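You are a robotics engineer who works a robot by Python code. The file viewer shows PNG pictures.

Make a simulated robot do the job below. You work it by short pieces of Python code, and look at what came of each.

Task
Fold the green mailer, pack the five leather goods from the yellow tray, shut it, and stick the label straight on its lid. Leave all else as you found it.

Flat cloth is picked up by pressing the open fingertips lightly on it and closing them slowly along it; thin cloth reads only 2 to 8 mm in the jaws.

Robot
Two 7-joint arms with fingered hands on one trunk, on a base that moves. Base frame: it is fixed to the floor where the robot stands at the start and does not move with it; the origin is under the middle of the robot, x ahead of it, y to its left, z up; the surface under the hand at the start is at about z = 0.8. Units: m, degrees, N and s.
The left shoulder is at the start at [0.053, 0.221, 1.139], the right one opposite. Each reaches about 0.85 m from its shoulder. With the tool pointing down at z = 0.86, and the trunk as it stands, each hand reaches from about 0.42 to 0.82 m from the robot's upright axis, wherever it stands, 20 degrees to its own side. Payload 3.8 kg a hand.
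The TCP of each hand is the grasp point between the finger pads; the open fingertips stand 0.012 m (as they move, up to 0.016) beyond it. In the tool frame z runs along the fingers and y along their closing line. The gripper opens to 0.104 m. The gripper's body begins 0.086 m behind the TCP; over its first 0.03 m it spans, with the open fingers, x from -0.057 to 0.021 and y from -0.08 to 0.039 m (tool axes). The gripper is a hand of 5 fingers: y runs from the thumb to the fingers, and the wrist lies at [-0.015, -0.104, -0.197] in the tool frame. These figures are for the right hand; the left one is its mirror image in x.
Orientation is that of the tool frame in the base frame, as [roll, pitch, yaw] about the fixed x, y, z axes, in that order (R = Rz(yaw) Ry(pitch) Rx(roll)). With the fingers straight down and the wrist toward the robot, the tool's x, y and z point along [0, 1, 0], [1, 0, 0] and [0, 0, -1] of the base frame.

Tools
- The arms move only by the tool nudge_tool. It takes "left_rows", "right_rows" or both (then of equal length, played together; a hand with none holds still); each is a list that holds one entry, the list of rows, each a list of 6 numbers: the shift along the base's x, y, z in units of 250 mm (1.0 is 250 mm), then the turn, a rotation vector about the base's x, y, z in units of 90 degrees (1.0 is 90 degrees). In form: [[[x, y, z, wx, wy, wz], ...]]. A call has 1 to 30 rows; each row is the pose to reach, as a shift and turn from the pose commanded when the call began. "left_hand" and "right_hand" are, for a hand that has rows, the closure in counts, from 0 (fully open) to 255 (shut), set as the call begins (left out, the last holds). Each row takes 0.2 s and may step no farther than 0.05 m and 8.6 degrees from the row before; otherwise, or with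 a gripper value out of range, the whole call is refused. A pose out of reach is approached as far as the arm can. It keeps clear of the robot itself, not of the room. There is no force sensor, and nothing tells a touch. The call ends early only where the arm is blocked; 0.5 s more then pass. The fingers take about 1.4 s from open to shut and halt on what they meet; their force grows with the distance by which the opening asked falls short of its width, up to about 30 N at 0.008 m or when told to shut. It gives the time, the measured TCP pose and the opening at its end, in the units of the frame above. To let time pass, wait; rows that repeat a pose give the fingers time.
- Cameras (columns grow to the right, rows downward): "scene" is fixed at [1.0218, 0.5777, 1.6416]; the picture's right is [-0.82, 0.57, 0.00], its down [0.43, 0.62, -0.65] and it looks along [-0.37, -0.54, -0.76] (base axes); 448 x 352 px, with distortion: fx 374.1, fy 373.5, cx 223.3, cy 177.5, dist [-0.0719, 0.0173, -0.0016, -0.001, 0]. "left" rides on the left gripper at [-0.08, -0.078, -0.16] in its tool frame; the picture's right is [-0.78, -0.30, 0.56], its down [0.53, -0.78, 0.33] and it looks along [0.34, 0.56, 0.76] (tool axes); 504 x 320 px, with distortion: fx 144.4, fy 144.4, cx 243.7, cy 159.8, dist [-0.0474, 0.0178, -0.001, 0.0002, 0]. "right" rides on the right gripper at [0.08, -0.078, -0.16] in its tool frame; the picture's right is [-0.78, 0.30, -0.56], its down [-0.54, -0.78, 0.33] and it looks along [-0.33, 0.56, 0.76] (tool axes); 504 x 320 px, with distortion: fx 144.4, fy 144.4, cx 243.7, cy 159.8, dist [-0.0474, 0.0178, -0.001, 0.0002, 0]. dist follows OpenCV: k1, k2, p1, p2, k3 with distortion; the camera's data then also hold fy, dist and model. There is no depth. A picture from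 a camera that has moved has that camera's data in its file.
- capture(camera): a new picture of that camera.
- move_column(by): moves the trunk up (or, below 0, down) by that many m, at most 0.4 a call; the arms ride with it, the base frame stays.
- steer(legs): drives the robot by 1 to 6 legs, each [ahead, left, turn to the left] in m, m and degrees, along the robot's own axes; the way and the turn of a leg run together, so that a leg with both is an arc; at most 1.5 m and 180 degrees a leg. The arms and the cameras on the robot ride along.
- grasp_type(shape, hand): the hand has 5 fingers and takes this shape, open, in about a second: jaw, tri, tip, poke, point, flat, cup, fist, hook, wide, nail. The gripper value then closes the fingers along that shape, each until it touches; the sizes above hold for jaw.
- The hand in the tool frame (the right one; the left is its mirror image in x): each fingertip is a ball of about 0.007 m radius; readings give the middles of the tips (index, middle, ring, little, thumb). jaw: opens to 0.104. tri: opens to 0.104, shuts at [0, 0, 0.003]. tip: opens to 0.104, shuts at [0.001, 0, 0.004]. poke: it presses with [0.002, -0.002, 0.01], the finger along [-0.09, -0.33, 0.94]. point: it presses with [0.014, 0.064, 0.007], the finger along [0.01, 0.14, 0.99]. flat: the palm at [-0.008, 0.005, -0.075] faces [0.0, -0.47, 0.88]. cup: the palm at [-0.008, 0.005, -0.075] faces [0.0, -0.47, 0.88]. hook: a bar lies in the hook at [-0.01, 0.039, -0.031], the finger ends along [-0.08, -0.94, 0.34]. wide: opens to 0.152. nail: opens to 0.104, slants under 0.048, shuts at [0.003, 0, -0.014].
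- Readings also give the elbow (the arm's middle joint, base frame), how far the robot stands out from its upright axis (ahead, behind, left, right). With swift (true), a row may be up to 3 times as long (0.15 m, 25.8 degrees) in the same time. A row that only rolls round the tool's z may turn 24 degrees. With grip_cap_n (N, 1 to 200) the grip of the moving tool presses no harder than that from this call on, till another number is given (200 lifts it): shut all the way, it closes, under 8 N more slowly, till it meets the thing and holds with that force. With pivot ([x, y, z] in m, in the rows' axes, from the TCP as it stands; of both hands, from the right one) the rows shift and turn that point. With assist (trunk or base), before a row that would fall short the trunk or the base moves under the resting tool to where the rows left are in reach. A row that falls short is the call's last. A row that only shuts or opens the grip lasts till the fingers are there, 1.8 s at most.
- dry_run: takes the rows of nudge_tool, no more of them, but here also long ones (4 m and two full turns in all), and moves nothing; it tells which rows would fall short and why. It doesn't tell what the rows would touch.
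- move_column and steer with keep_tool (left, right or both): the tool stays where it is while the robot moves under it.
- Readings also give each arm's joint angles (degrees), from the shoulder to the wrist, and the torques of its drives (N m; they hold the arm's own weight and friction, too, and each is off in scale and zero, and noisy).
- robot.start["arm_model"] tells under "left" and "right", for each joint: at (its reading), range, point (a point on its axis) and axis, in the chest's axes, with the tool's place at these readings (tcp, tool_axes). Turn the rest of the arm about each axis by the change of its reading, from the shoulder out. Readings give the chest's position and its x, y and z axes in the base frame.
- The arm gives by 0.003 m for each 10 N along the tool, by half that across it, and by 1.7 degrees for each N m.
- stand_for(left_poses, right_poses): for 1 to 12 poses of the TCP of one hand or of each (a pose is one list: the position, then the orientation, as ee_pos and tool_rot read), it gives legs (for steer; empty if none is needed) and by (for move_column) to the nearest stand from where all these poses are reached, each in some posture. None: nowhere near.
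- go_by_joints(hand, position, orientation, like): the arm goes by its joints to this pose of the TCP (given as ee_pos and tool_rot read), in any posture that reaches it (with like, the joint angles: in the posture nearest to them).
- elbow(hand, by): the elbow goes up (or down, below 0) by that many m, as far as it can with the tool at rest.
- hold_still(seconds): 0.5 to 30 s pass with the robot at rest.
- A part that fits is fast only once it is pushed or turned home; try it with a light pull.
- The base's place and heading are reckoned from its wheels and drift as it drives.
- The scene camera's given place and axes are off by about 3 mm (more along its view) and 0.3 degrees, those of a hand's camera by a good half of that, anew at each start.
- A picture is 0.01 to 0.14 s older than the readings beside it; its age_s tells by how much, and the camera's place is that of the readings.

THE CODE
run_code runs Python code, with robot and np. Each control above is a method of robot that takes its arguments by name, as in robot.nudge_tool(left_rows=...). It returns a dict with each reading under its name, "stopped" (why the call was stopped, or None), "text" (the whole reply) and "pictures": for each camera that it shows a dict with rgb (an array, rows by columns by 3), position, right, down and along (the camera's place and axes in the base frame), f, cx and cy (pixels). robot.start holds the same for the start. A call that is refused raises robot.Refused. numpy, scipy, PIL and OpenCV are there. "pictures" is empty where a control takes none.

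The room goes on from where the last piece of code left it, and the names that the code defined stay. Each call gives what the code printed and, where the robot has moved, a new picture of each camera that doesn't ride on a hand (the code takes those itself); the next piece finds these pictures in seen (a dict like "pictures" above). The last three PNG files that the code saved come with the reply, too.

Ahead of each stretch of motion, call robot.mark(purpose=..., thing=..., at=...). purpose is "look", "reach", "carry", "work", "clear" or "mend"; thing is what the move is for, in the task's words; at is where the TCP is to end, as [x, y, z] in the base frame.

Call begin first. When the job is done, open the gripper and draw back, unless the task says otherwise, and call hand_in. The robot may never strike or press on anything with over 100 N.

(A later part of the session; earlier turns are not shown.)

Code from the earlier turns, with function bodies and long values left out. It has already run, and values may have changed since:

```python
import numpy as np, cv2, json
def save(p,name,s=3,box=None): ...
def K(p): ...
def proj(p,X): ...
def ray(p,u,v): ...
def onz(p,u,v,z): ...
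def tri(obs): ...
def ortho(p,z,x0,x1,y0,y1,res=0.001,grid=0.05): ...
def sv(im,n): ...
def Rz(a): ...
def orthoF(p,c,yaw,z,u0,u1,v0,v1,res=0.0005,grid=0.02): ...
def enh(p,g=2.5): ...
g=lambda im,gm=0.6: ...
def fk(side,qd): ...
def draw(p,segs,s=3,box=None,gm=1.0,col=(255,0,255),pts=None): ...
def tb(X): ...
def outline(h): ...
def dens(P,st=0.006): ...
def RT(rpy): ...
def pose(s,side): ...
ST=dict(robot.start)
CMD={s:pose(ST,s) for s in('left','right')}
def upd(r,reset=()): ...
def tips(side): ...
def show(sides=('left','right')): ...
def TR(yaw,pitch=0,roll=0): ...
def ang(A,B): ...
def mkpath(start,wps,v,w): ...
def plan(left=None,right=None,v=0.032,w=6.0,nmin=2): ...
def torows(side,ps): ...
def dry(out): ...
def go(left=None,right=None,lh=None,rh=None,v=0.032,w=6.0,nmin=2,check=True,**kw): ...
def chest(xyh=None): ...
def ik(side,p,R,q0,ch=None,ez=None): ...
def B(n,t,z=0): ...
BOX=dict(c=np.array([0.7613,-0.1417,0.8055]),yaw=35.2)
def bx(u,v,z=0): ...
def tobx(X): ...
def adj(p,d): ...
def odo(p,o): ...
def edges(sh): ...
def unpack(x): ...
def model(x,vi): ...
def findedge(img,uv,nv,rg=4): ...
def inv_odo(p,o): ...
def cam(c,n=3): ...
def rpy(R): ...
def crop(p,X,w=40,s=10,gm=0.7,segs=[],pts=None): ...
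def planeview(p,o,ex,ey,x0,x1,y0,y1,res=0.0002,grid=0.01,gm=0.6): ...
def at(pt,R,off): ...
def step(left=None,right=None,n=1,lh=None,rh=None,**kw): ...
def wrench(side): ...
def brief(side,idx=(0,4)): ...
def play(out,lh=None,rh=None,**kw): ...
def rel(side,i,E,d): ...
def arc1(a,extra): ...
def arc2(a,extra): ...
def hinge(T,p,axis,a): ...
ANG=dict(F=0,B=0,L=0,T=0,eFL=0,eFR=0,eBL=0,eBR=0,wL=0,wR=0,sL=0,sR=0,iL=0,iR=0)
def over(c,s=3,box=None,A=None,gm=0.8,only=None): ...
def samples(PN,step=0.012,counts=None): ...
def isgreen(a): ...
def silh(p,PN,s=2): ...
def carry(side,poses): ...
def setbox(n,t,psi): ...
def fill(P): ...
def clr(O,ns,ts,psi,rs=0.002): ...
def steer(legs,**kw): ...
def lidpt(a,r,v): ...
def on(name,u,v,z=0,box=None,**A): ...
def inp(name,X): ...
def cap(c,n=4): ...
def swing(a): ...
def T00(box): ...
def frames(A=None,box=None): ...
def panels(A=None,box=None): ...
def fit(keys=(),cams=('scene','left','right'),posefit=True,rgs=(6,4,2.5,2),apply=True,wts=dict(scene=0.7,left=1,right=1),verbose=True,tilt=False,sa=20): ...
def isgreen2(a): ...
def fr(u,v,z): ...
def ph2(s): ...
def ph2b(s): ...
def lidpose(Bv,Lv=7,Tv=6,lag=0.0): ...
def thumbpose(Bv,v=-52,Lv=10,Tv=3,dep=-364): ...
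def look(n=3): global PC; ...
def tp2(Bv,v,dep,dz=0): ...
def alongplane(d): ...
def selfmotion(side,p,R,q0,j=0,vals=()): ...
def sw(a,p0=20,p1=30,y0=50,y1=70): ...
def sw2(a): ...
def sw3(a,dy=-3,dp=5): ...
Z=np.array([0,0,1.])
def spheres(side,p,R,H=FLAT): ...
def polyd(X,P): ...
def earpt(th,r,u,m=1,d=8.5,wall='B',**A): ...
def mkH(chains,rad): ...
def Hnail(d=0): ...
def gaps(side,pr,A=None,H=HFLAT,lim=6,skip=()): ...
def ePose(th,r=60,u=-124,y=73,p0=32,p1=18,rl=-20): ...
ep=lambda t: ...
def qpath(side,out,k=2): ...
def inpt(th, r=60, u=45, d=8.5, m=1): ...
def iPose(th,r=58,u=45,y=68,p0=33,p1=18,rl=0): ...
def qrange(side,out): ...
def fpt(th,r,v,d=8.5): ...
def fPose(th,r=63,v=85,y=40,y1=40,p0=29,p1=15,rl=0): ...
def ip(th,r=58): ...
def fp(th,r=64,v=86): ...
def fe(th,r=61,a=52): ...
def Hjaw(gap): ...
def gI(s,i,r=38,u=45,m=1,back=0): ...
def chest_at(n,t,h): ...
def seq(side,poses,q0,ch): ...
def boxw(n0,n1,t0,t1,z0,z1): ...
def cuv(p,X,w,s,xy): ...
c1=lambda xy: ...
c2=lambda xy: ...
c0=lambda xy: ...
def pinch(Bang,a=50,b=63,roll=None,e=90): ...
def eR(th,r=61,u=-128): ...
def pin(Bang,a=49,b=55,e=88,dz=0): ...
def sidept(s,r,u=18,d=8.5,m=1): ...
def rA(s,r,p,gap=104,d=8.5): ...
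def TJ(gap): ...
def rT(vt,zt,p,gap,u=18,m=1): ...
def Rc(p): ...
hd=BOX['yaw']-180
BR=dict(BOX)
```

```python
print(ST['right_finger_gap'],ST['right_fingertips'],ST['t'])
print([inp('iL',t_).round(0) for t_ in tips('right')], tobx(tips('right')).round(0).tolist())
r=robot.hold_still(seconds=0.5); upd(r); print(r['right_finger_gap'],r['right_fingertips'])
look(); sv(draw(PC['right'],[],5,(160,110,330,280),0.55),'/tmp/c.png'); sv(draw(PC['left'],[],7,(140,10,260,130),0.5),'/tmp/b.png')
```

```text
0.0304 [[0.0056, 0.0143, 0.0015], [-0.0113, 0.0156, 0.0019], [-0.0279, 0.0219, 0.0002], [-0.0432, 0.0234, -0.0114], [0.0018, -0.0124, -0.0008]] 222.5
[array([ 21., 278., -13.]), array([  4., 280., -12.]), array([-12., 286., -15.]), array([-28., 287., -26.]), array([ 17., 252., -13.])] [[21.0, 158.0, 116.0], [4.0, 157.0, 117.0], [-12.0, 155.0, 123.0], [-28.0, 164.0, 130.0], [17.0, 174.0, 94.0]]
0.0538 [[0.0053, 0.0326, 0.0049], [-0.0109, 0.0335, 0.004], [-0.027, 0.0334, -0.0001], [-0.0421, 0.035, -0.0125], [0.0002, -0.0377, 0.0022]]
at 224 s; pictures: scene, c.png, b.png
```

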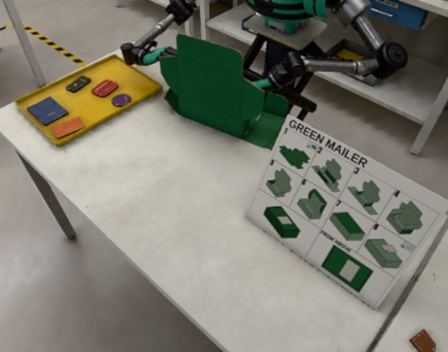

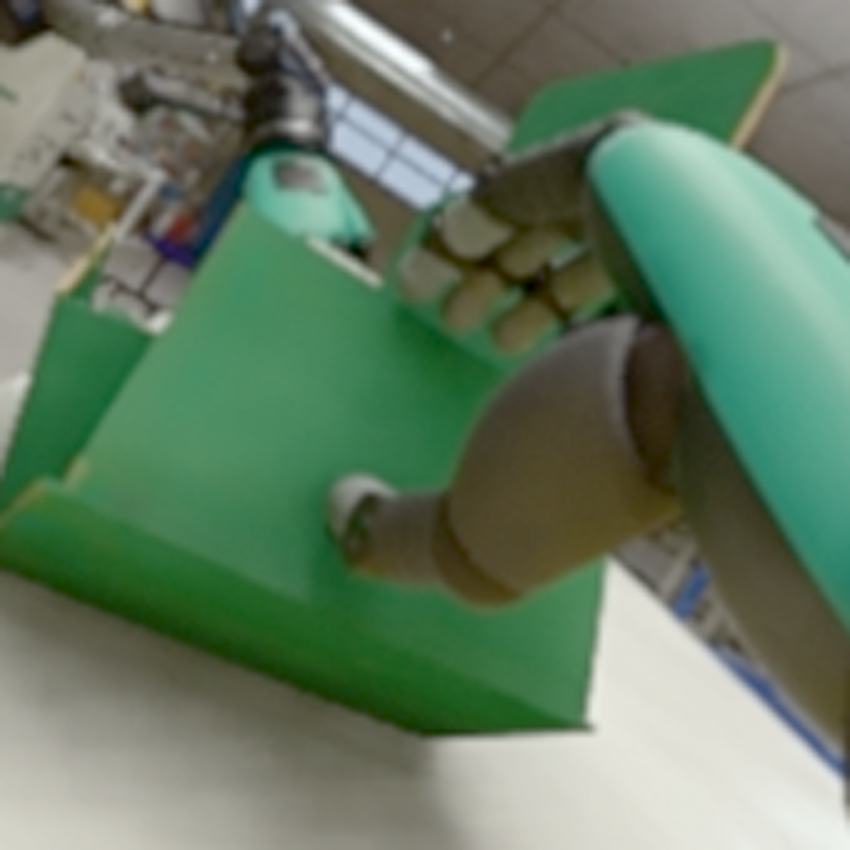

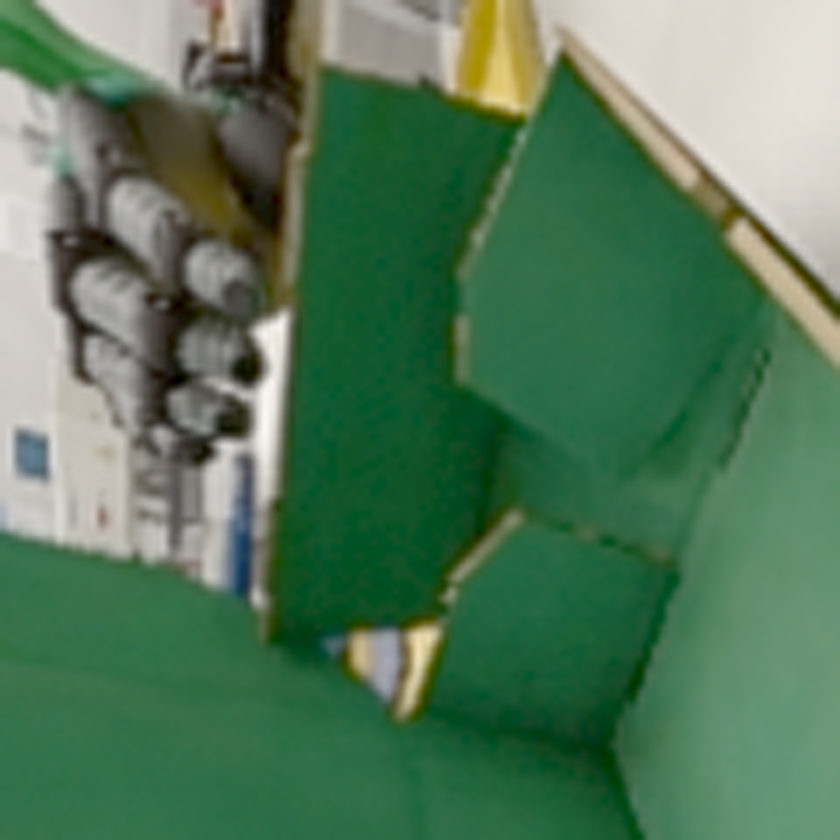

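```python
hd=BOX['yaw']-180; BR=dict(BOX)
wr=[rT(212,66,58,54),rT(212,42,55,54),rT(196,34,55,54),rA(45,64,55,54,d=9)]
for w_ in wr: print(gaps('right',w_,dict(sL=43,iL=57),H=Hjaw(54),lim=12))
w2=[rA(58,63,57,54,d=6),rA(74,62,59,54,d=4),rA(89,60,60,54,d=2)]
out=plan(right=wr+w2,v=0.014); assert dry(out); print(qrange('right',out))
step(left=[0,0,-0.003])
go(right=wr,v=0.016)
ANG.update(sL=52,iL=68); look(); fit(['sL','iL'],cams=('right',),rgs=(10,8,6,4,2.5,2),sa=10,apply=False); sv(draw(PC['right'],[],5,(160,110,330,280),0.55),'/tmp/a.png')
robot.mark(purpose='work',thing='green mailer (side wall)',at=w2[-1][0].tolist())
go(right=w2,v=0.014)
ANG.update(sL=86,iL=56); look(); fit(['sL','iL','F'],cams=('right',),rgs=(8,6,4,2.5,2),sa=8); brief('right'); brief('left'); print(tobx(tips('right')).round(0).tolist())
sv(over('right',4,box=(150,90,350,290),gm=0.6),'/tmp/c.png'); sv(draw(PC['left'],[],7,(140,10,260,130),0.5),'/tmp/b.png')
```

```text
{'iL': '-4@m3.0'}
{'iL': '-7@m2.8'}
{'iL': '-8@m1.8'}
{'sL': '-1@t3.0', 'iL': '-9@r1.0'}
dry(12 rows): every row is in reach
min [ 42.  26. -37.  64. 135. -89. -95.] max [ 46.  32. -35.  72. 139. -80. -92.] step 2 err 0.0
dry(7 rows): every row is in reach
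fit tbl [ 0.3719 -0.3561  0.803 ] psi 194.99 pitch 0.0 roll 0.0 {'sL': '64.4±1.4', 'iL': '69.5±1.1'} n [63] med px 0.23
dry(5 rows): every row is in reach
fit tbl [ 0.3763 -0.3545  0.803 ] psi 192.64 pitch 0.0 roll 0.0 {'sL': '95.2±0.8', 'iL': '56.0±8.0', 'F': '76.7±0.4'} n [45] med px 0.47
right z 0.8962 err [ 2.  -1.   1.9] deg 0.4 F [ 4.1 -4.  17. ] tips [[5.3, 32.6, 4.9], [-0.2, -31.5, 3.2]]
left z 0.8513 err [1.6 1.2 7.8] deg 0.9 F [-22.1   7.7  11.1] tips [[-1.0, 3.2, 4.4], [-0.1, -8.3, 1.2]]
[[21.0, 87.0, 119.0], [5.0, 88.0, 120.0], [-11.0, 92.0, 122.0], [-26.0, 102.0, 130.0], [16.0, 121.0, 64.0]]
at 229 s; pictures: scene, a.png, c.png, b.png
```

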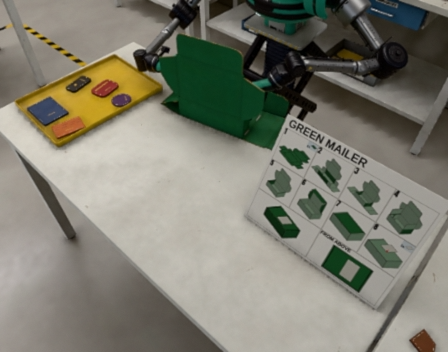

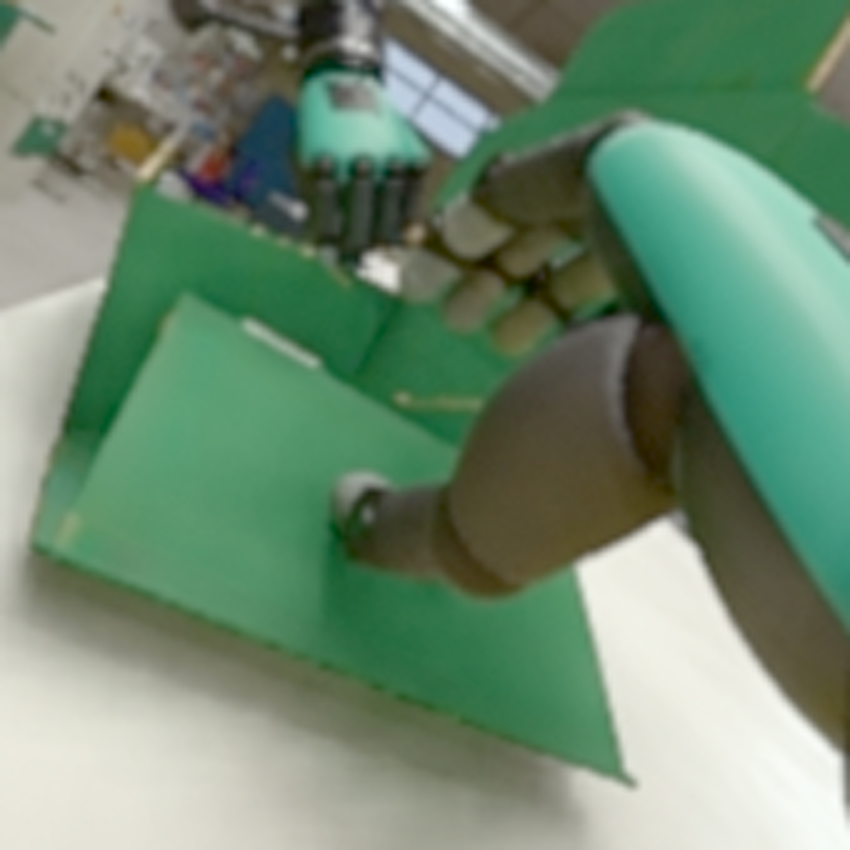

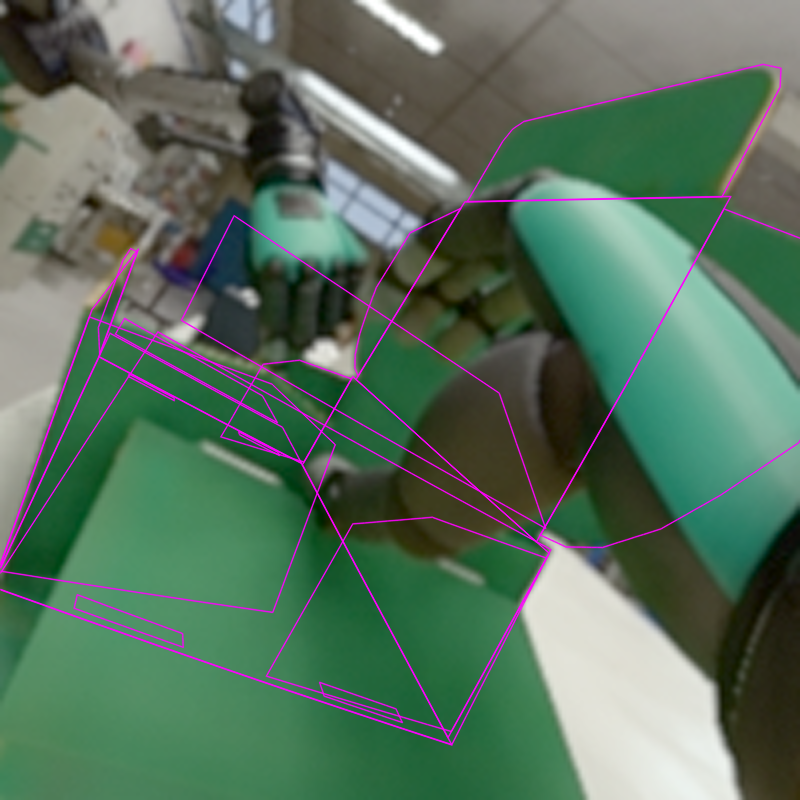

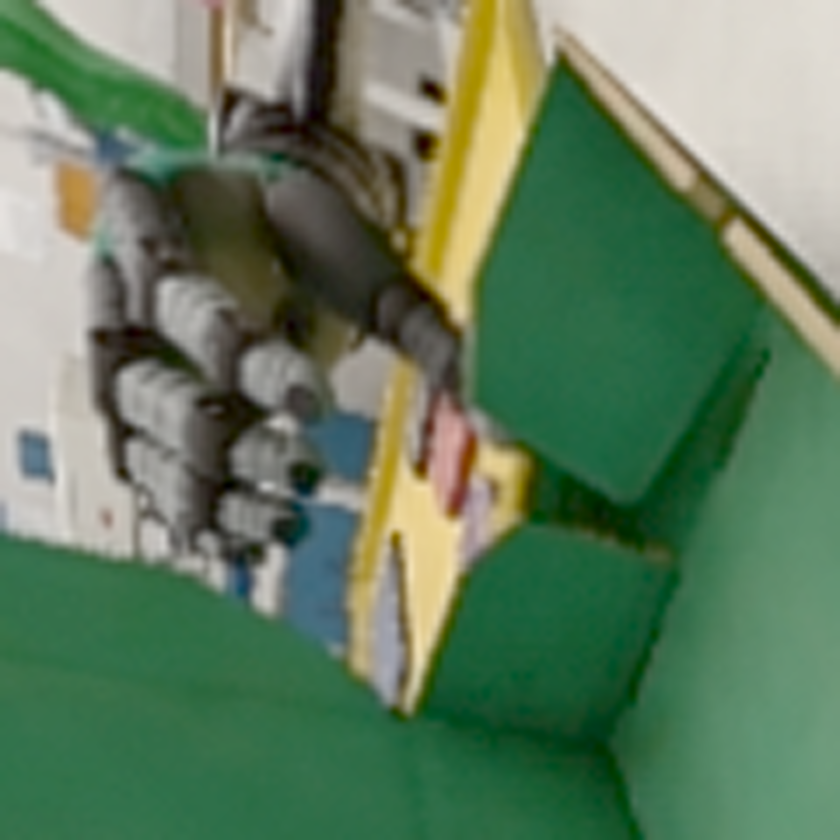

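```python
BOX.update(BR)
robot.mark(purpose='mend',thing='green mailer (inner wall)',at=rT(205,140,52,54)[0].tolist())
go(right=[rT(140,76,60,54),rT(165,108,57,54),rT(205,140,52,54)],v=0.018)
ANG.update(sL=30,iL=75,eFL=95); look(); fit(['sL','iL','F'],cams=('right','scene'),rgs=(12,10,8,6,4,2.5,2),sa=15)
sv(over('right',2,gm=0.6),'/tmp/c.png'); sv(draw(PC['left'],[],7,(140,10,260,130),0.5),'/tmp/b.png'); sv(over('scene',4,box=(120,10,330,170)),'/tmp/a.png')
```

```text
dry(7 rows): every row is in reach
fit tbl [ 0.3762 -0.3512  0.803 ] psi 192.39 pitch 0.0 roll 0.0 {'sL': '24.2±0.6', 'iL': '80.5±1.0', 'F': '76.0±0.3'} n [74, 83] med px 0.34
at 230 s; pictures: scene, c.png, b.png, a.png
```

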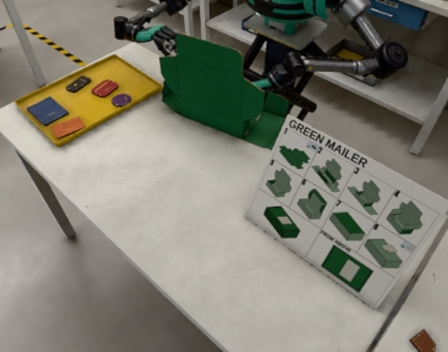

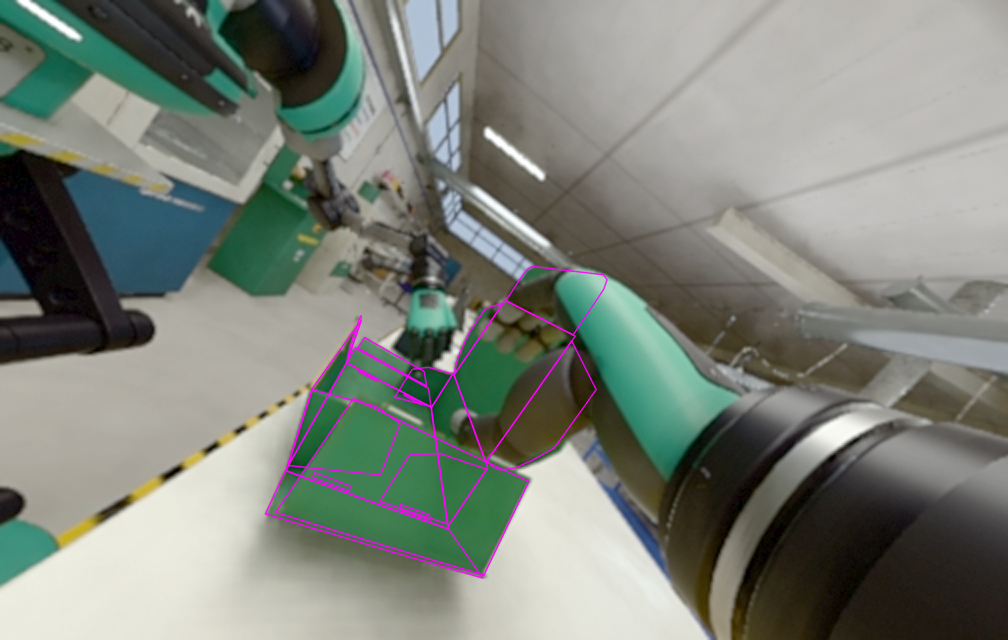

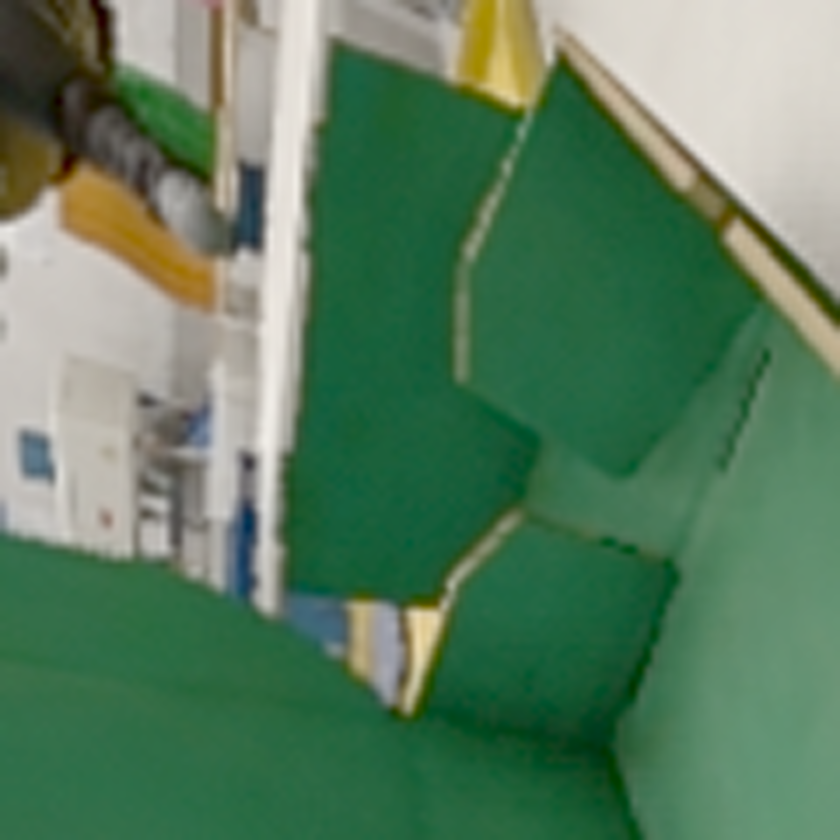

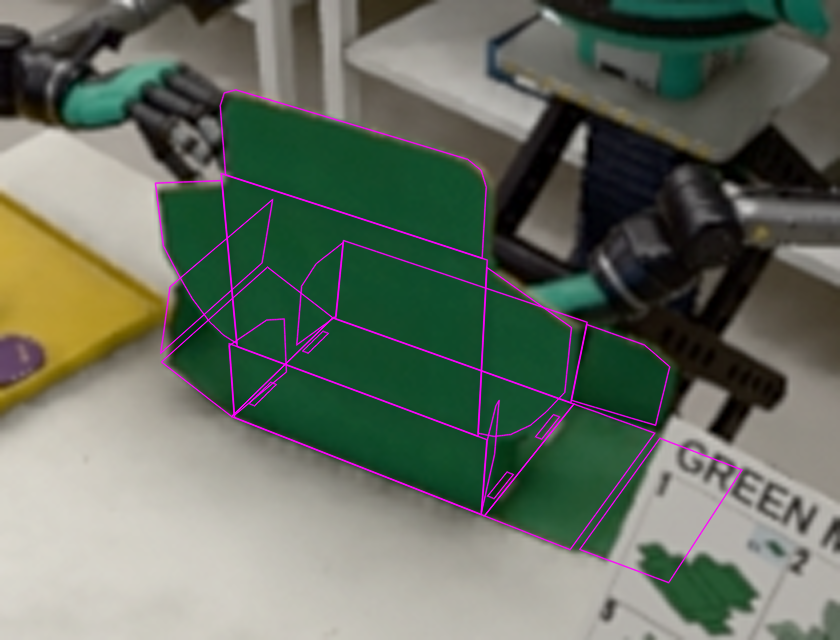

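```python
fit(['sL','iL'],cams=('right',),rgs=(4,2.5,2),sa=3); BR=dict(BOX); hd=BOX['yaw']-180; ANG['eFL']=86
print(tobx(on('sL',0,201)),tobx(on('iL',0,286)))
wr=[rT(228,115,50,104),rT(222,62,50,104),rT(211,30,50,104),rT(200,19,50,104),rT(193,18,50,104)]
out=plan(right=wr,v=0.018)
for o in out['right']: print(tobx(o[0]+o[1]@TJ(104)).round(0),gaps('right',o,H=Hjaw(104),lim=10))
assert dry(out)
```

```text
fit tbl [ 0.3763 -0.3556  0.803 ] psi 192.82 pitch 0.0 roll 0.0 {'sL': '26.4±0.5', 'iL': '81.3±1.0'} n [75] med px 0.45
[ -0.     192.9966  34.1828] [  0.     171.6673 114.9513]
[ 18. 225. 117.] {}
[ 18. 228. 105.] {}
[ 18. 226.  87.] {}
[ 18. 223.  67.] {}
[ 18. 219.  50.] {}
[ 18. 213.  33.] {}
[ 18. 201.  20.] {'sL': '8@t2.8', 'iL': '8@m0.8'}
[ 18. 193.  18.] {'sL': '3@t2.5', 'iL': '5@t2.2'}
dry(8 rows): every row is in reach
at 230 s; pictures: scene
```

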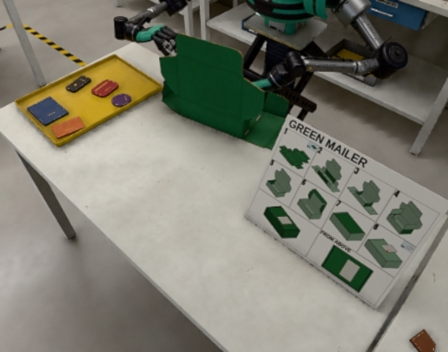

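```python
out['right']=[CMD['right']]*1+out['right']
play(out,rh=0)
look(); fit(['sL','iL'],cams=('right',),rgs=(6,4,2.5,2),sa=6); print(ST['right_finger_gap'],inp('sL',tips('right')[4]),tobx(tips('right')[4])); brief('right')
sv(over('right',4,box=(140,90,340,290),gm=0.6),'/tmp/c.png'); sv(draw(PC['left'],[],7,(140,10,260,130),0.5),'/tmp/b.png')
```

```text
fit tbl [ 0.3752 -0.3504  0.803 ] psi 192.52 pitch 0.0 roll 0.0 {'sL': '24.5±0.3', 'iL': '80.2±1.6'} n [57] med px 0.43
0.098 [ 15.3695 201.0195 -16.3887] [ 15.3695 200.8697  17.0776]
right z 0.8668 err [ 1.9 -0.7 -1.6] deg 0.3 F [ 4.5 -6.9 20.8] tips [[5.9, 57.9, 2.9], [-0.3, -59.9, 1.3]]
at 238 s; pictures: scene, c.png, b.png
```

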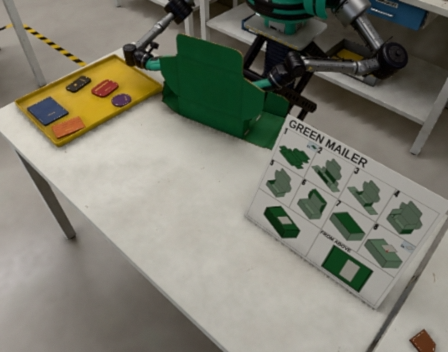

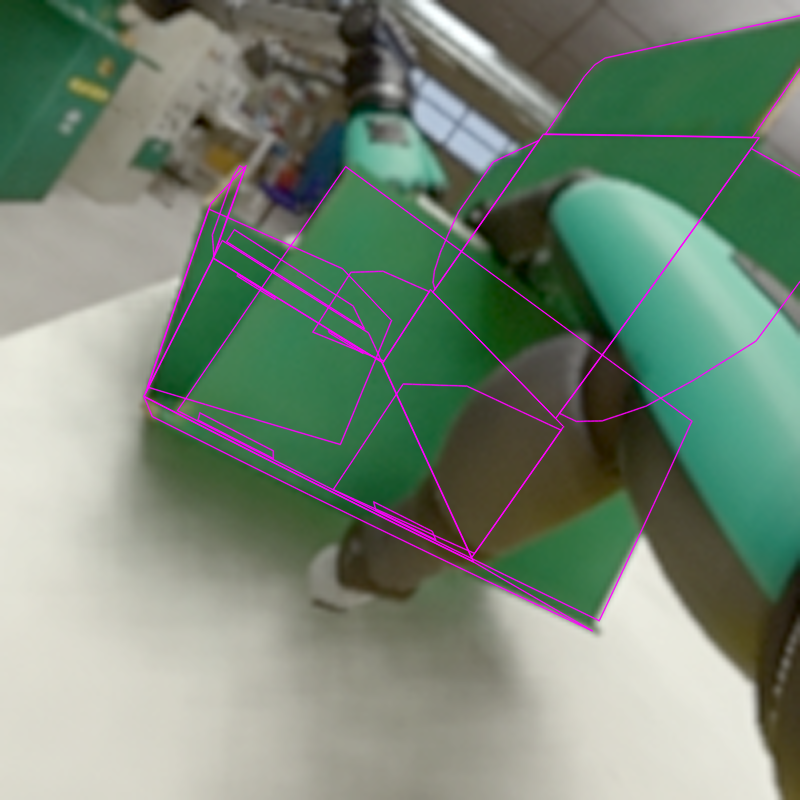

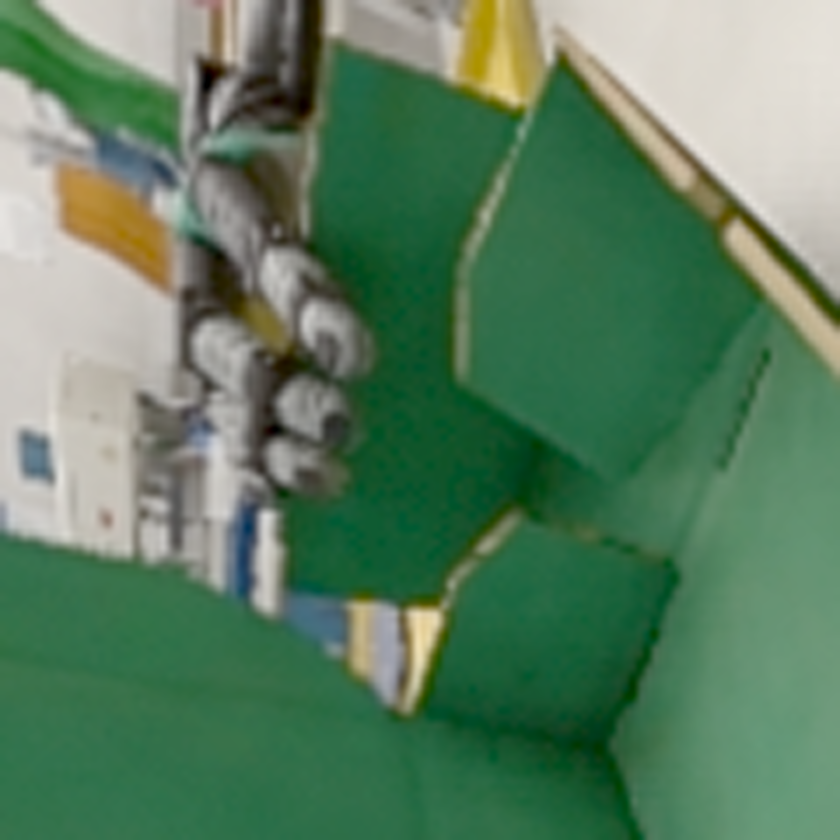

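```python
BR=dict(BOX); hd=BOX['yaw']-180
robot.mark(purpose='work',thing='green mailer (side wall)',at=rA(88,58,52,d=1)[0].tolist())
go(right=[rA(26,66,50,d=11),rA(38,65,50,d=8),rA(52,63,50,d=6),rA(64,62,51,d=5)],v=0.014)
ANG.update(sL=62,iL=78); look(); fit(['sL','iL'],cams=('right',),rgs=(8,6,4,2.5,2),sa=8); print(inp('sL',tips('right')[4]),tobx(tips('right')).round(0).tolist()); brief('right')
sv(over('right',4,box=(140,90,340,290),gm=0.6),'/tmp/c.png'); sv(draw(PC['left'],[],7,(140,10,260,130),0.5),'/tmp/b.png')
```

```text
dry(6 rows): every row is in reach
fit tbl [ 0.3766 -0.3534  0.803 ] psi 192.54 pitch 0.0 roll 0.0 {'sL': '63.5±0.7', 'iL': '83.1±2.4'} n [60] med px 0.47
[ 16.6059 186.0049  -6.4402] [[23.0, 81.0, 144.0], [7.0, 79.0, 145.0], [-11.0, 81.0, 147.0], [-25.0, 98.0, 157.0], [17.0, 157.0, 53.0]]
right z 0.9039 err [ 2.6 -1.8 -0.7] deg 0.2 F [ 3.1 -5.5 20.7] tips [[5.9, 57.9, 2.9], [-0.7, -61.4, 1.1]]
at 239 s; pictures: scene, c.png, b.png
```

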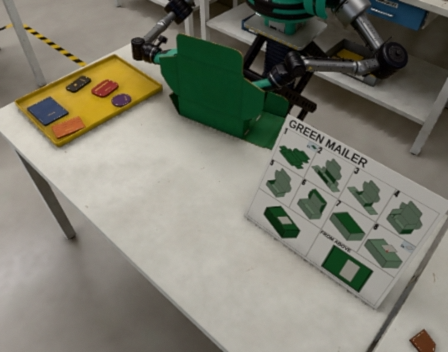

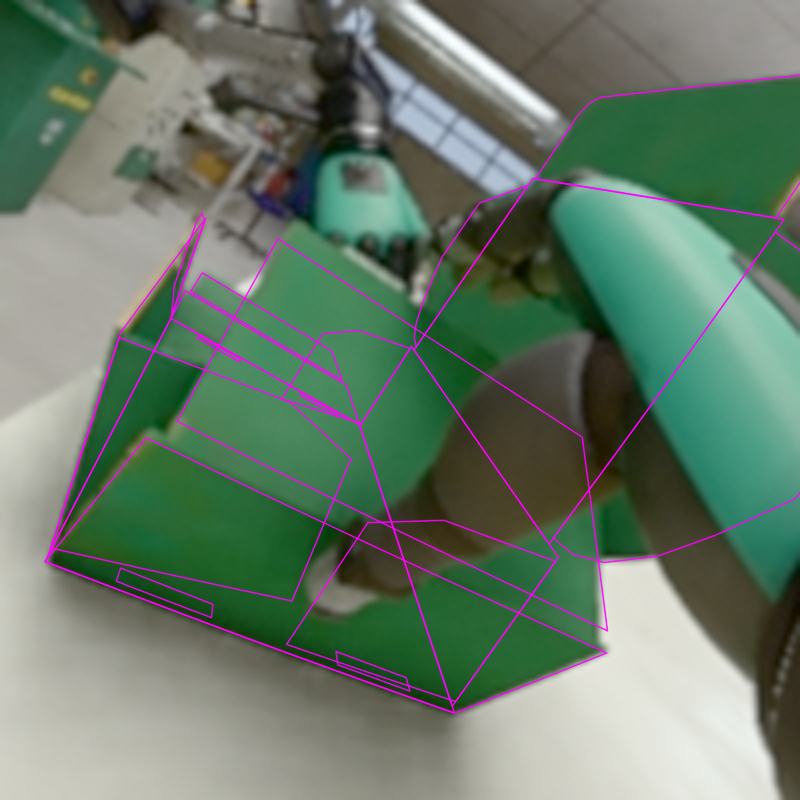

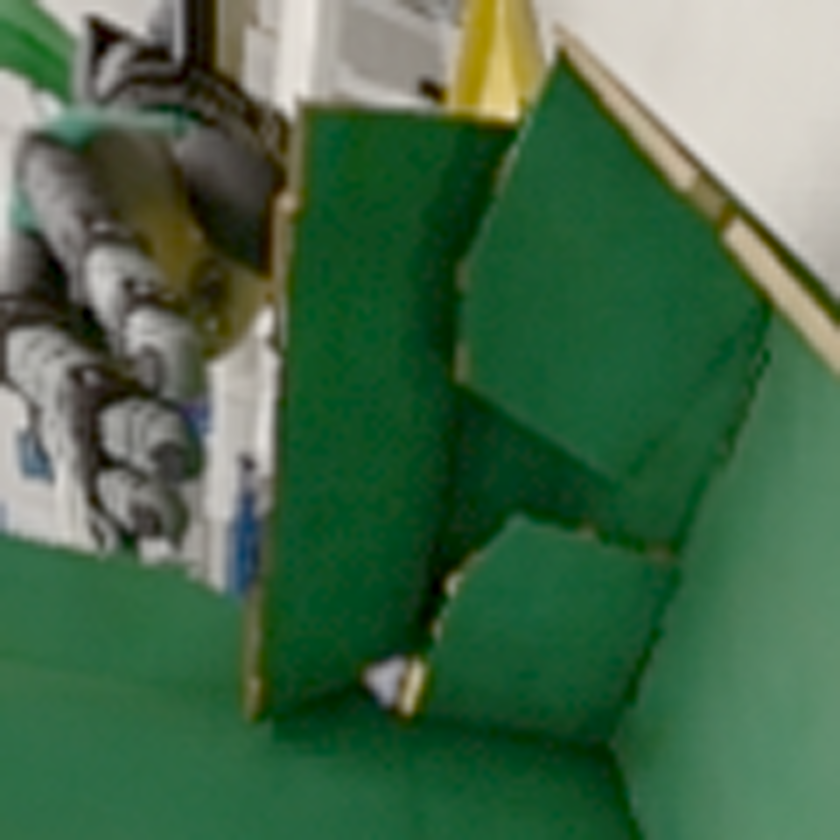

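```python
go(right=[rA(76,60,52,d=4),rA(88,58,53,d=3.5)],v=0.012)
ANG.update(sL=87,iL=73); look(); fit(['sL','iL','F'],cams=('right',),rgs=(8,6,4,2.5,2),sa=8,apply=False); print(inp('sL',tips('right')[4])); brief('right')
sv(over('right',4,box=(140,90,340,290),gm=0.6),'/tmp/a.png')
for cl in (28,56):
    g_=104*(1-cl/255.)
    go(right=[rA(88,58,53,gap=g_,d=3.5)],rh=cl,v=0.003,nmin=3,check=False)
    print(cl,ST['t'],ST['right_finger_gap'],np.array(ST['right_fingertips'])[[0,4],1],tobx(tips('right')[4]).round(0))
look(); sv(over('right',4,box=(140,90,340,290),gm=0.6),'/tmp/c.png'); sv(draw(PC['left'],[],7,(140,10,260,130),0.5),'/tmp/b.png')
```

```text
dry(3 rows): every row is in reach
fit tbl [ 0.3756 -0.3541  0.803 ] psi 192.07 pitch 0.0 roll 0.0 {'sL': '82.1±0.5', 'iL': '62.1±0.8', 'F': '75.9±0.3'} n [68] med px 0.24
[ 18.7821 184.0359  -8.9024]
right z 0.9099 err [ 3.5 -4.3 -0.2] deg 0.7 F [ 1.8 -0.9 21.2] tips [[5.9, 57.9, 2.9], [2.1, -59.0, 1.2]]
28 243.9 0.0944 [ 0.0532 -0.0569] [ 17. 135.  57.]
56 244.9 0.0867 [ 0.0437 -0.052 ] [ 18. 136.  55.]
at 245 s; pictures: scene, a.png, c.png, b.png
```

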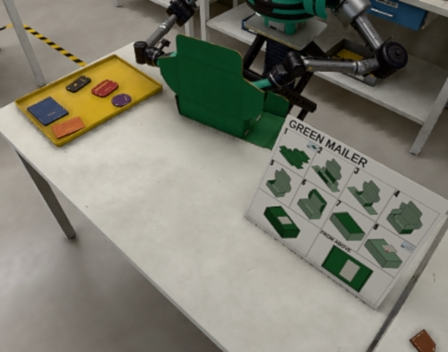

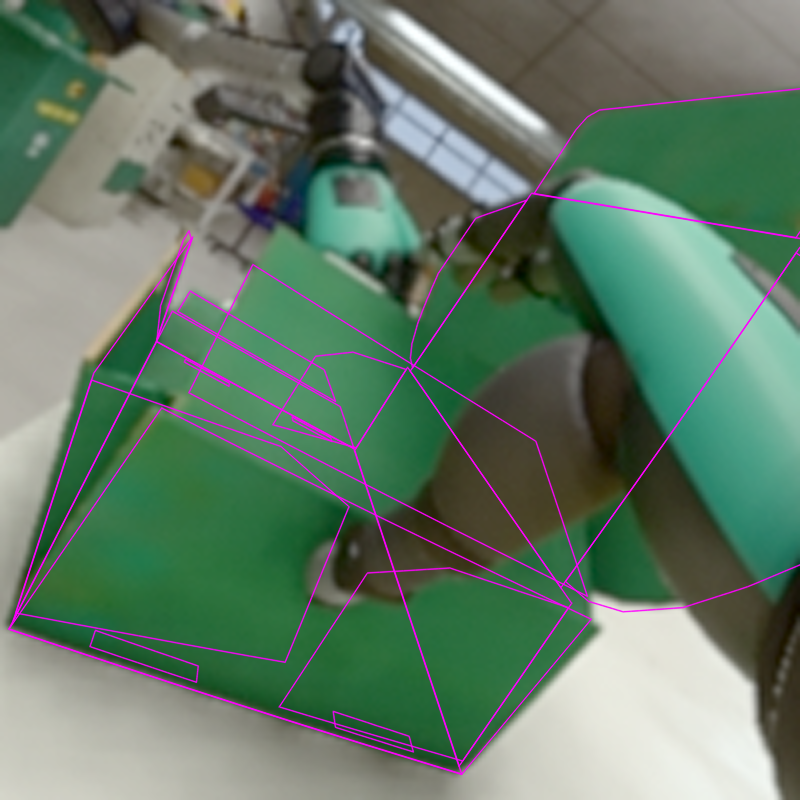

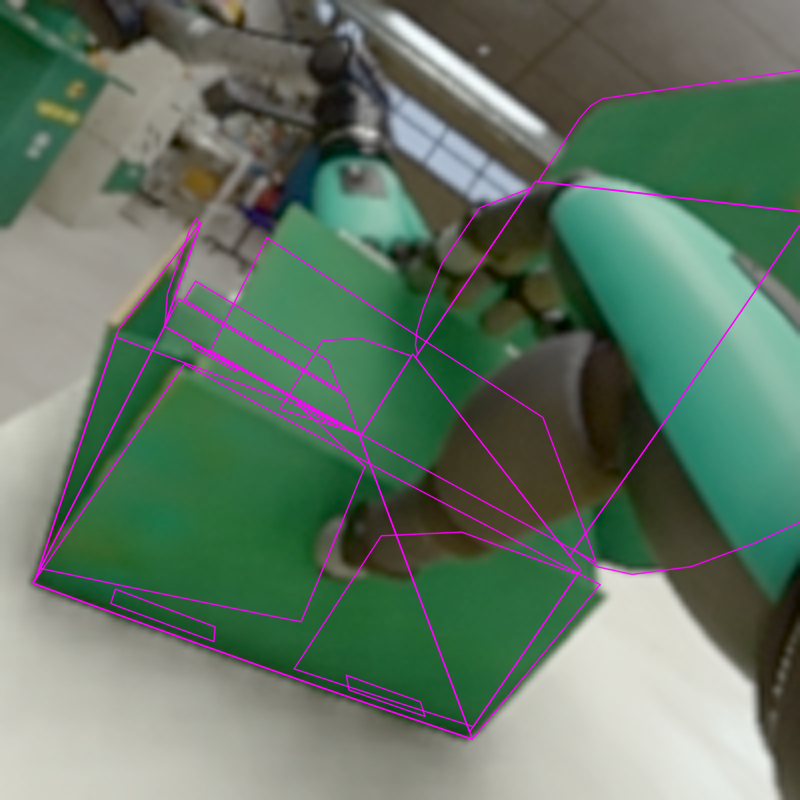

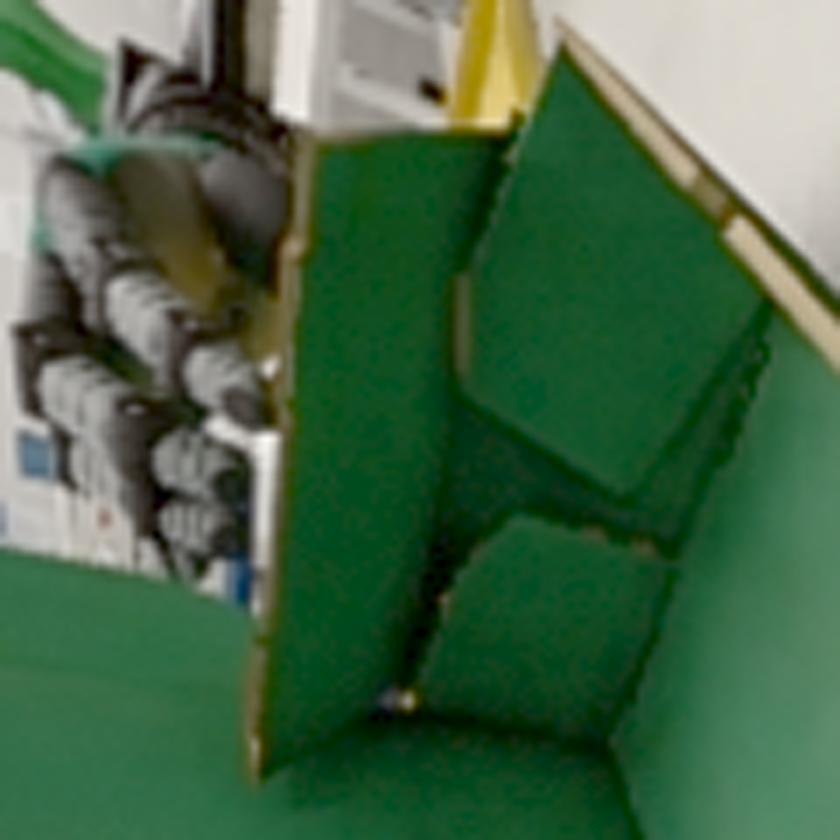

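```python
U=Rz(BOX['yaw'])[:,0]; V=Rz(BOX['yaw'])[:,1]
go(left=[(CMD['left'][0]+Z*0.0095-U*0.0025,CMD['left'][1])],right=[rA(88,58,61,gap=81,d=4.5)],v=0.004,w=4)
brief('left'); brief('right')
for cl in (85,114,142):
    g_=104*(1-cl/255.)
    go(right=[rA(88,58,61,gap=g_+3,d=4.5)],rh=cl,v=0.003,nmin=3,check=False)
    print(cl,ST['t'],ST['right_finger_gap'],np.array(ST['right_fingertips'])[[0,4],1],tobx(tips('right')[[0,4]]).round(0).tolist())
ANG.update(B=90,L=0,sL=86,iL=68); look(); fit(['sL','iL','F','B'],cams=('right',),rgs=(8,6,4,2.5,2),sa=8); brief('right'); print(tobx(tips('right')).round(0).tolist())
sv(over('right',4,box=(140,90,340,290),gm=0.6),'/tmp/c.png'); sv(draw(PC['left'],[],7,(140,10,260,130),0.5),'/tmp/b.png')
```

```text
dry(4 rows): every row is in reach
left z 0.8524 err [ 0.  -0.3 -0.6] deg 0.2 F [-21.8  11.3  24.2] tips [[-1.0, 3.2, 4.4], [-1.6, -7.9, 1.9]]
right z 0.9036 err [ 3.3 -2.4 -0.7] deg 0.3 F [ 4.  -2.2 20.1] tips [[5.8, 42.5, 5.5], [1.2, -48.1, 4.8]]
85 247.3 0.0705 [ 0.0383 -0.0426] [[19.0, 92.0, 128.0], [15.0, 131.0, 57.0]]
114 248.4 0.0567 [ 0.0333 -0.0362] [[22.0, 98.0, 119.0], [16.0, 132.0, 59.0]]
142 249.5 0.0439 [ 0.0286 -0.03  ] [[20.0, 102.0, 110.0], [14.0, 132.0, 59.0]]
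fit tbl [ 0.3748 -0.3516  0.803 ] psi 193.19 pitch 0.0 roll 0.0 {'sL': '83.9±1.1', 'iL': '61.5±1.3', 'F': '75.5±0.6', 'B': '90.8±0.2'} n [38] med px 0.34
right z 0.8901 err [ 4.2 -1.  -0.2] deg 0.2 F [ 4.3 -4.7 20. ] tips [[5.9, 28.6, 4.4], [-0.6, -30.0, 2.9]]
[[20.0, 104.0, 110.0], [3.0, 103.0, 111.0], [-12.0, 108.0, 110.0], [-28.0, 118.0, 119.0], [14.0, 134.0, 59.0]]
at 250 s; pictures: scene, c.png, b.png
```

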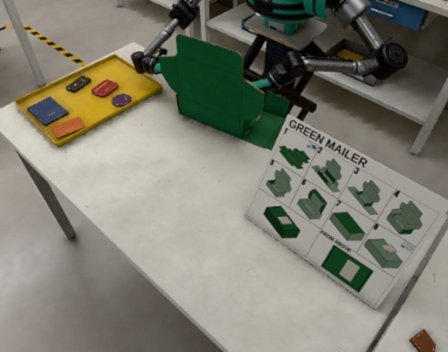

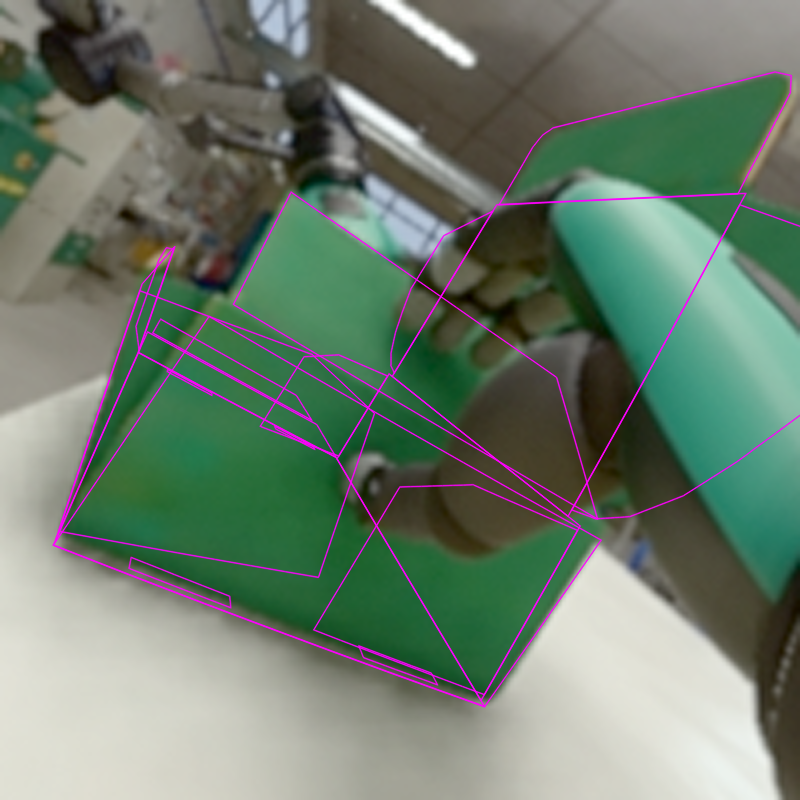

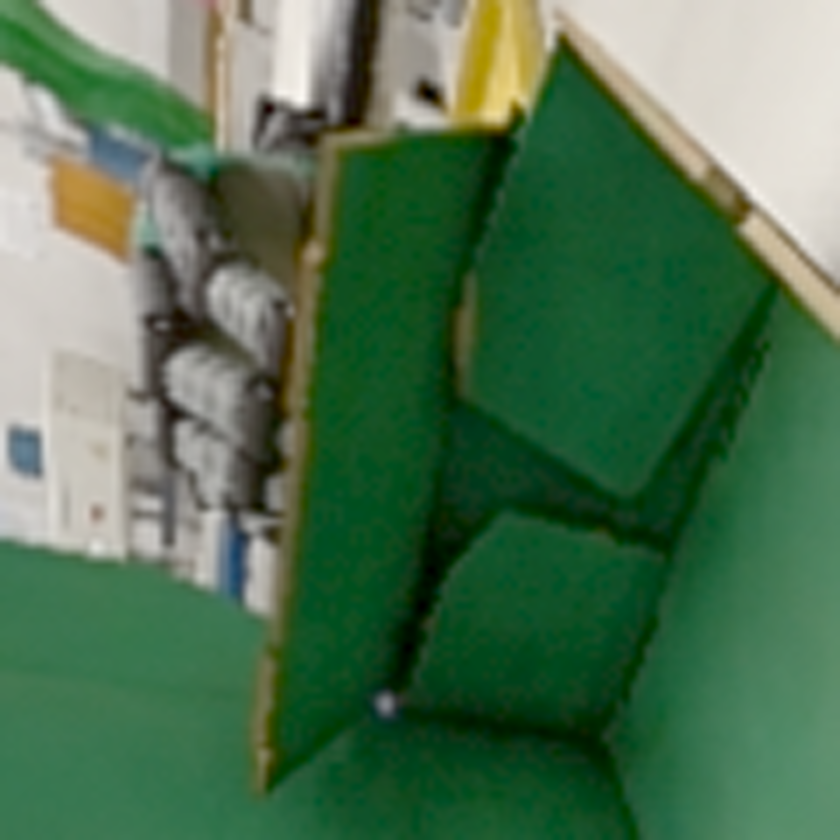

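```python
BR=dict(BOX); hd=BOX['yaw']-180
robot.mark(purpose='work',thing='green mailer (inner wall)',at=rT(128,42,0,44)[0].tolist())
go(right=[rT(128,58,46,44),rT(128,56,30,44)],v=0.012,w=4.5)
ANG.update(sL=88,iL=90); look(); fit(['sL','F'],cams=('right',),rgs=(8,6,4,2.5,2),sa=8,apply=False); brief('right'); brief('left'); print(tobx(tips('right')).round(0).tolist())
sv(over('right',4,box=(140,90,340,290),gm=0.6),'/tmp/c.png'); sv(draw(PC['left'],[],7,(140,10,260,130),0.5),'/tmp/b.png')
```

```text
dry(8 rows): every row is in reach
fit tbl [ 0.3755 -0.3555  0.803 ] psi 192.16 pitch 0.0 roll 0.0 {'sL': '91.1±0.5', 'F': '86.9±0.3'} n [109] med px 0.36
right z 0.8785 err [ 4.5 -1.9  2.4] deg 0.3 F [ 3.5 -3.9 18.5] tips [[5.7, 30.5, 3.7], [0.0, -29.7, 4.5]]
left z 0.8524 err [-0.2 -0.2 -0.6] deg 0.2 F [-23.5  10.5  25.8] tips [[-1.0, 3.2, 4.4], [-0.4, -8.7, 2.2]]
[[21.0, 79.0, 88.0], [3.0, 79.0, 87.0], [-12.0, 80.0, 90.0], [-27.0, 84.0, 102.0], [15.0, 131.0, 57.0]]
at 252 s; pictures: scene, c.png, b.png
```

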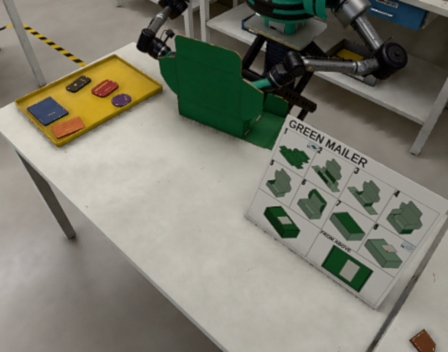

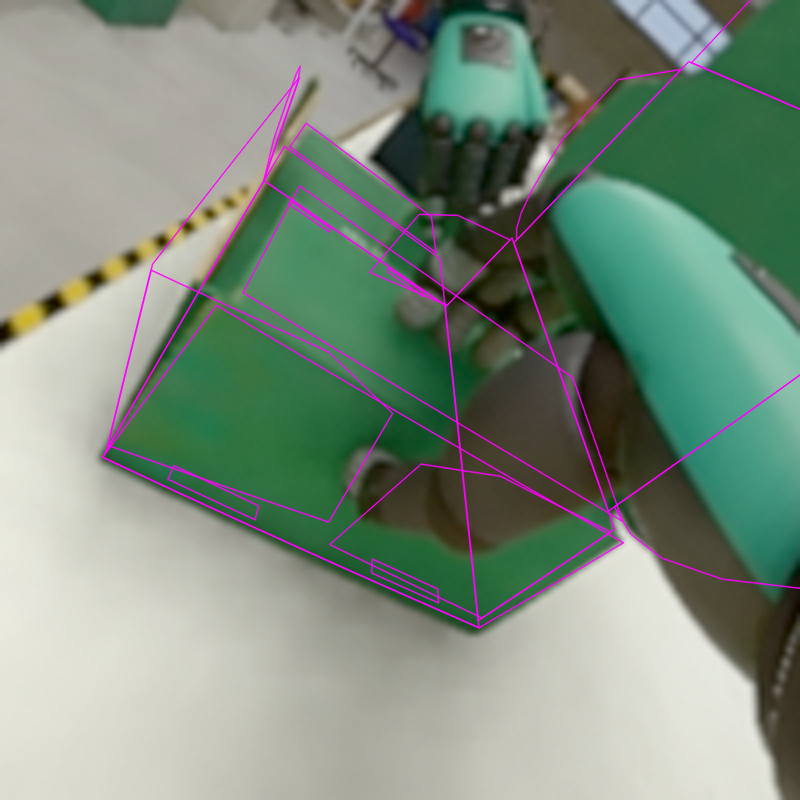

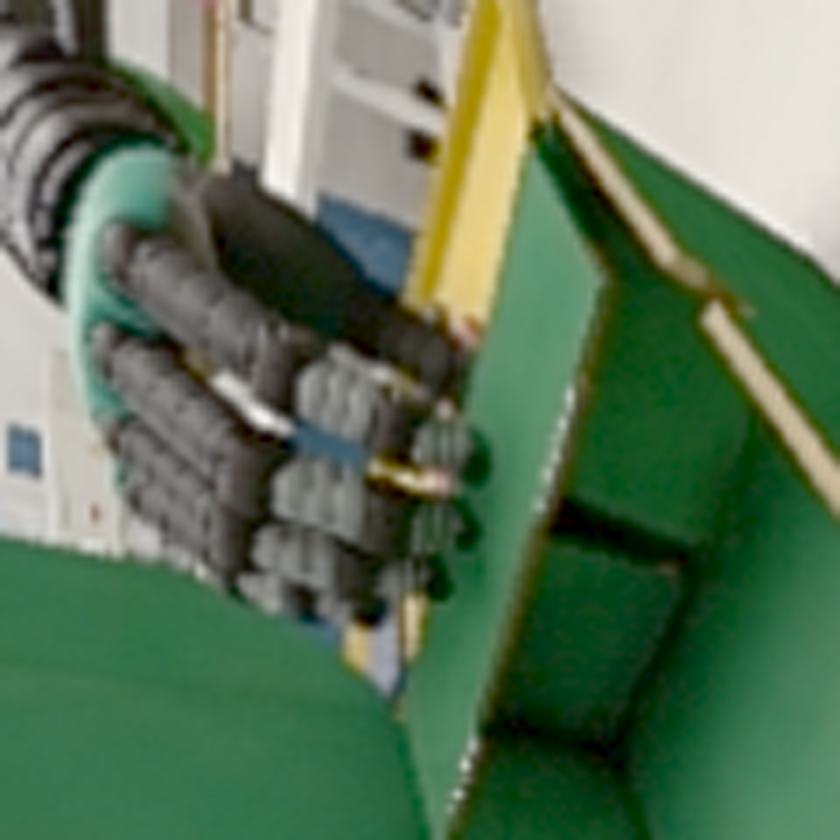

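```python
go(right=[rT(129,50,15,44),rT(129,42,0,44)],v=0.012,w=4.5)
brief('right'); look(); sv(draw(PC['left'],[],7,(160,10,280,130),0.5),'/tmp/a.png')
for cl in (170,198):
    g_=104*(1-cl/255.)
    go(right=[rT(129,40,0,g_)],rh=cl,v=0.003,nmin=3,check=False)
    print(cl,ST['t'],ST['right_finger_gap'],np.array(ST['right_fingertips'])[[0,4],1],tobx(tips('right')[[0,4]]).round(0).tolist())
ANG.update(sL=90,iL=155,F=87,eFL=90,eBL=90); look(); fit(['sL','F'],cams=('right',),rgs=(8,6,4,2.5,2),sa=8,apply=False); brief('right'); brief('left')
sv(over('right',4,box=(140,90,340,290),gm=0.6),'/tmp/c.png'); sv(draw(PC['left'],[],7,(160,10,280,130),0.5),'/tmp/b.png')
```

```text
dry(8 rows): every row is in reach
right z 0.8472 err [ 3.  -0.4 -0.3] deg 0.1 F [ 3.9 -6.3 23.8] tips [[6.8, 31.1, 3.5], [-0.2, -31.0, 3.1]]
170 255.2 0.0385 [ 0.0249 -0.0246] [[21.0, 82.0, 38.0], [16.0, 131.0, 40.0]]
198 256.3 0.0242 [ 0.0162 -0.0167] [[21.0, 97.0, 38.0], [16.0, 130.0, 39.0]]
fit tbl [ 0.3759 -0.3532  0.803 ] psi 192.18 pitch 0.0 roll 0.0 {'sL': '88.4±0.7', 'F': '90.3±0.5'} n [98] med px 0.25
right z 0.8443 err [ 4.1 -1.6 -1.2] deg 0.4 F [ 1.9 -2.4 27. ] tips [[5.7, 16.2, 3.5], [0.7, -16.7, 2.0]]
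left z 0.8540 err [2. 1. 1.] deg 0.1 F [-21.9   9.5  24.7] tips [[-1.0, 3.2, 4.4], [-1.9, -9.3, 3.7]]
at 256 s; pictures: scene, a.png, c.png, b.png
```

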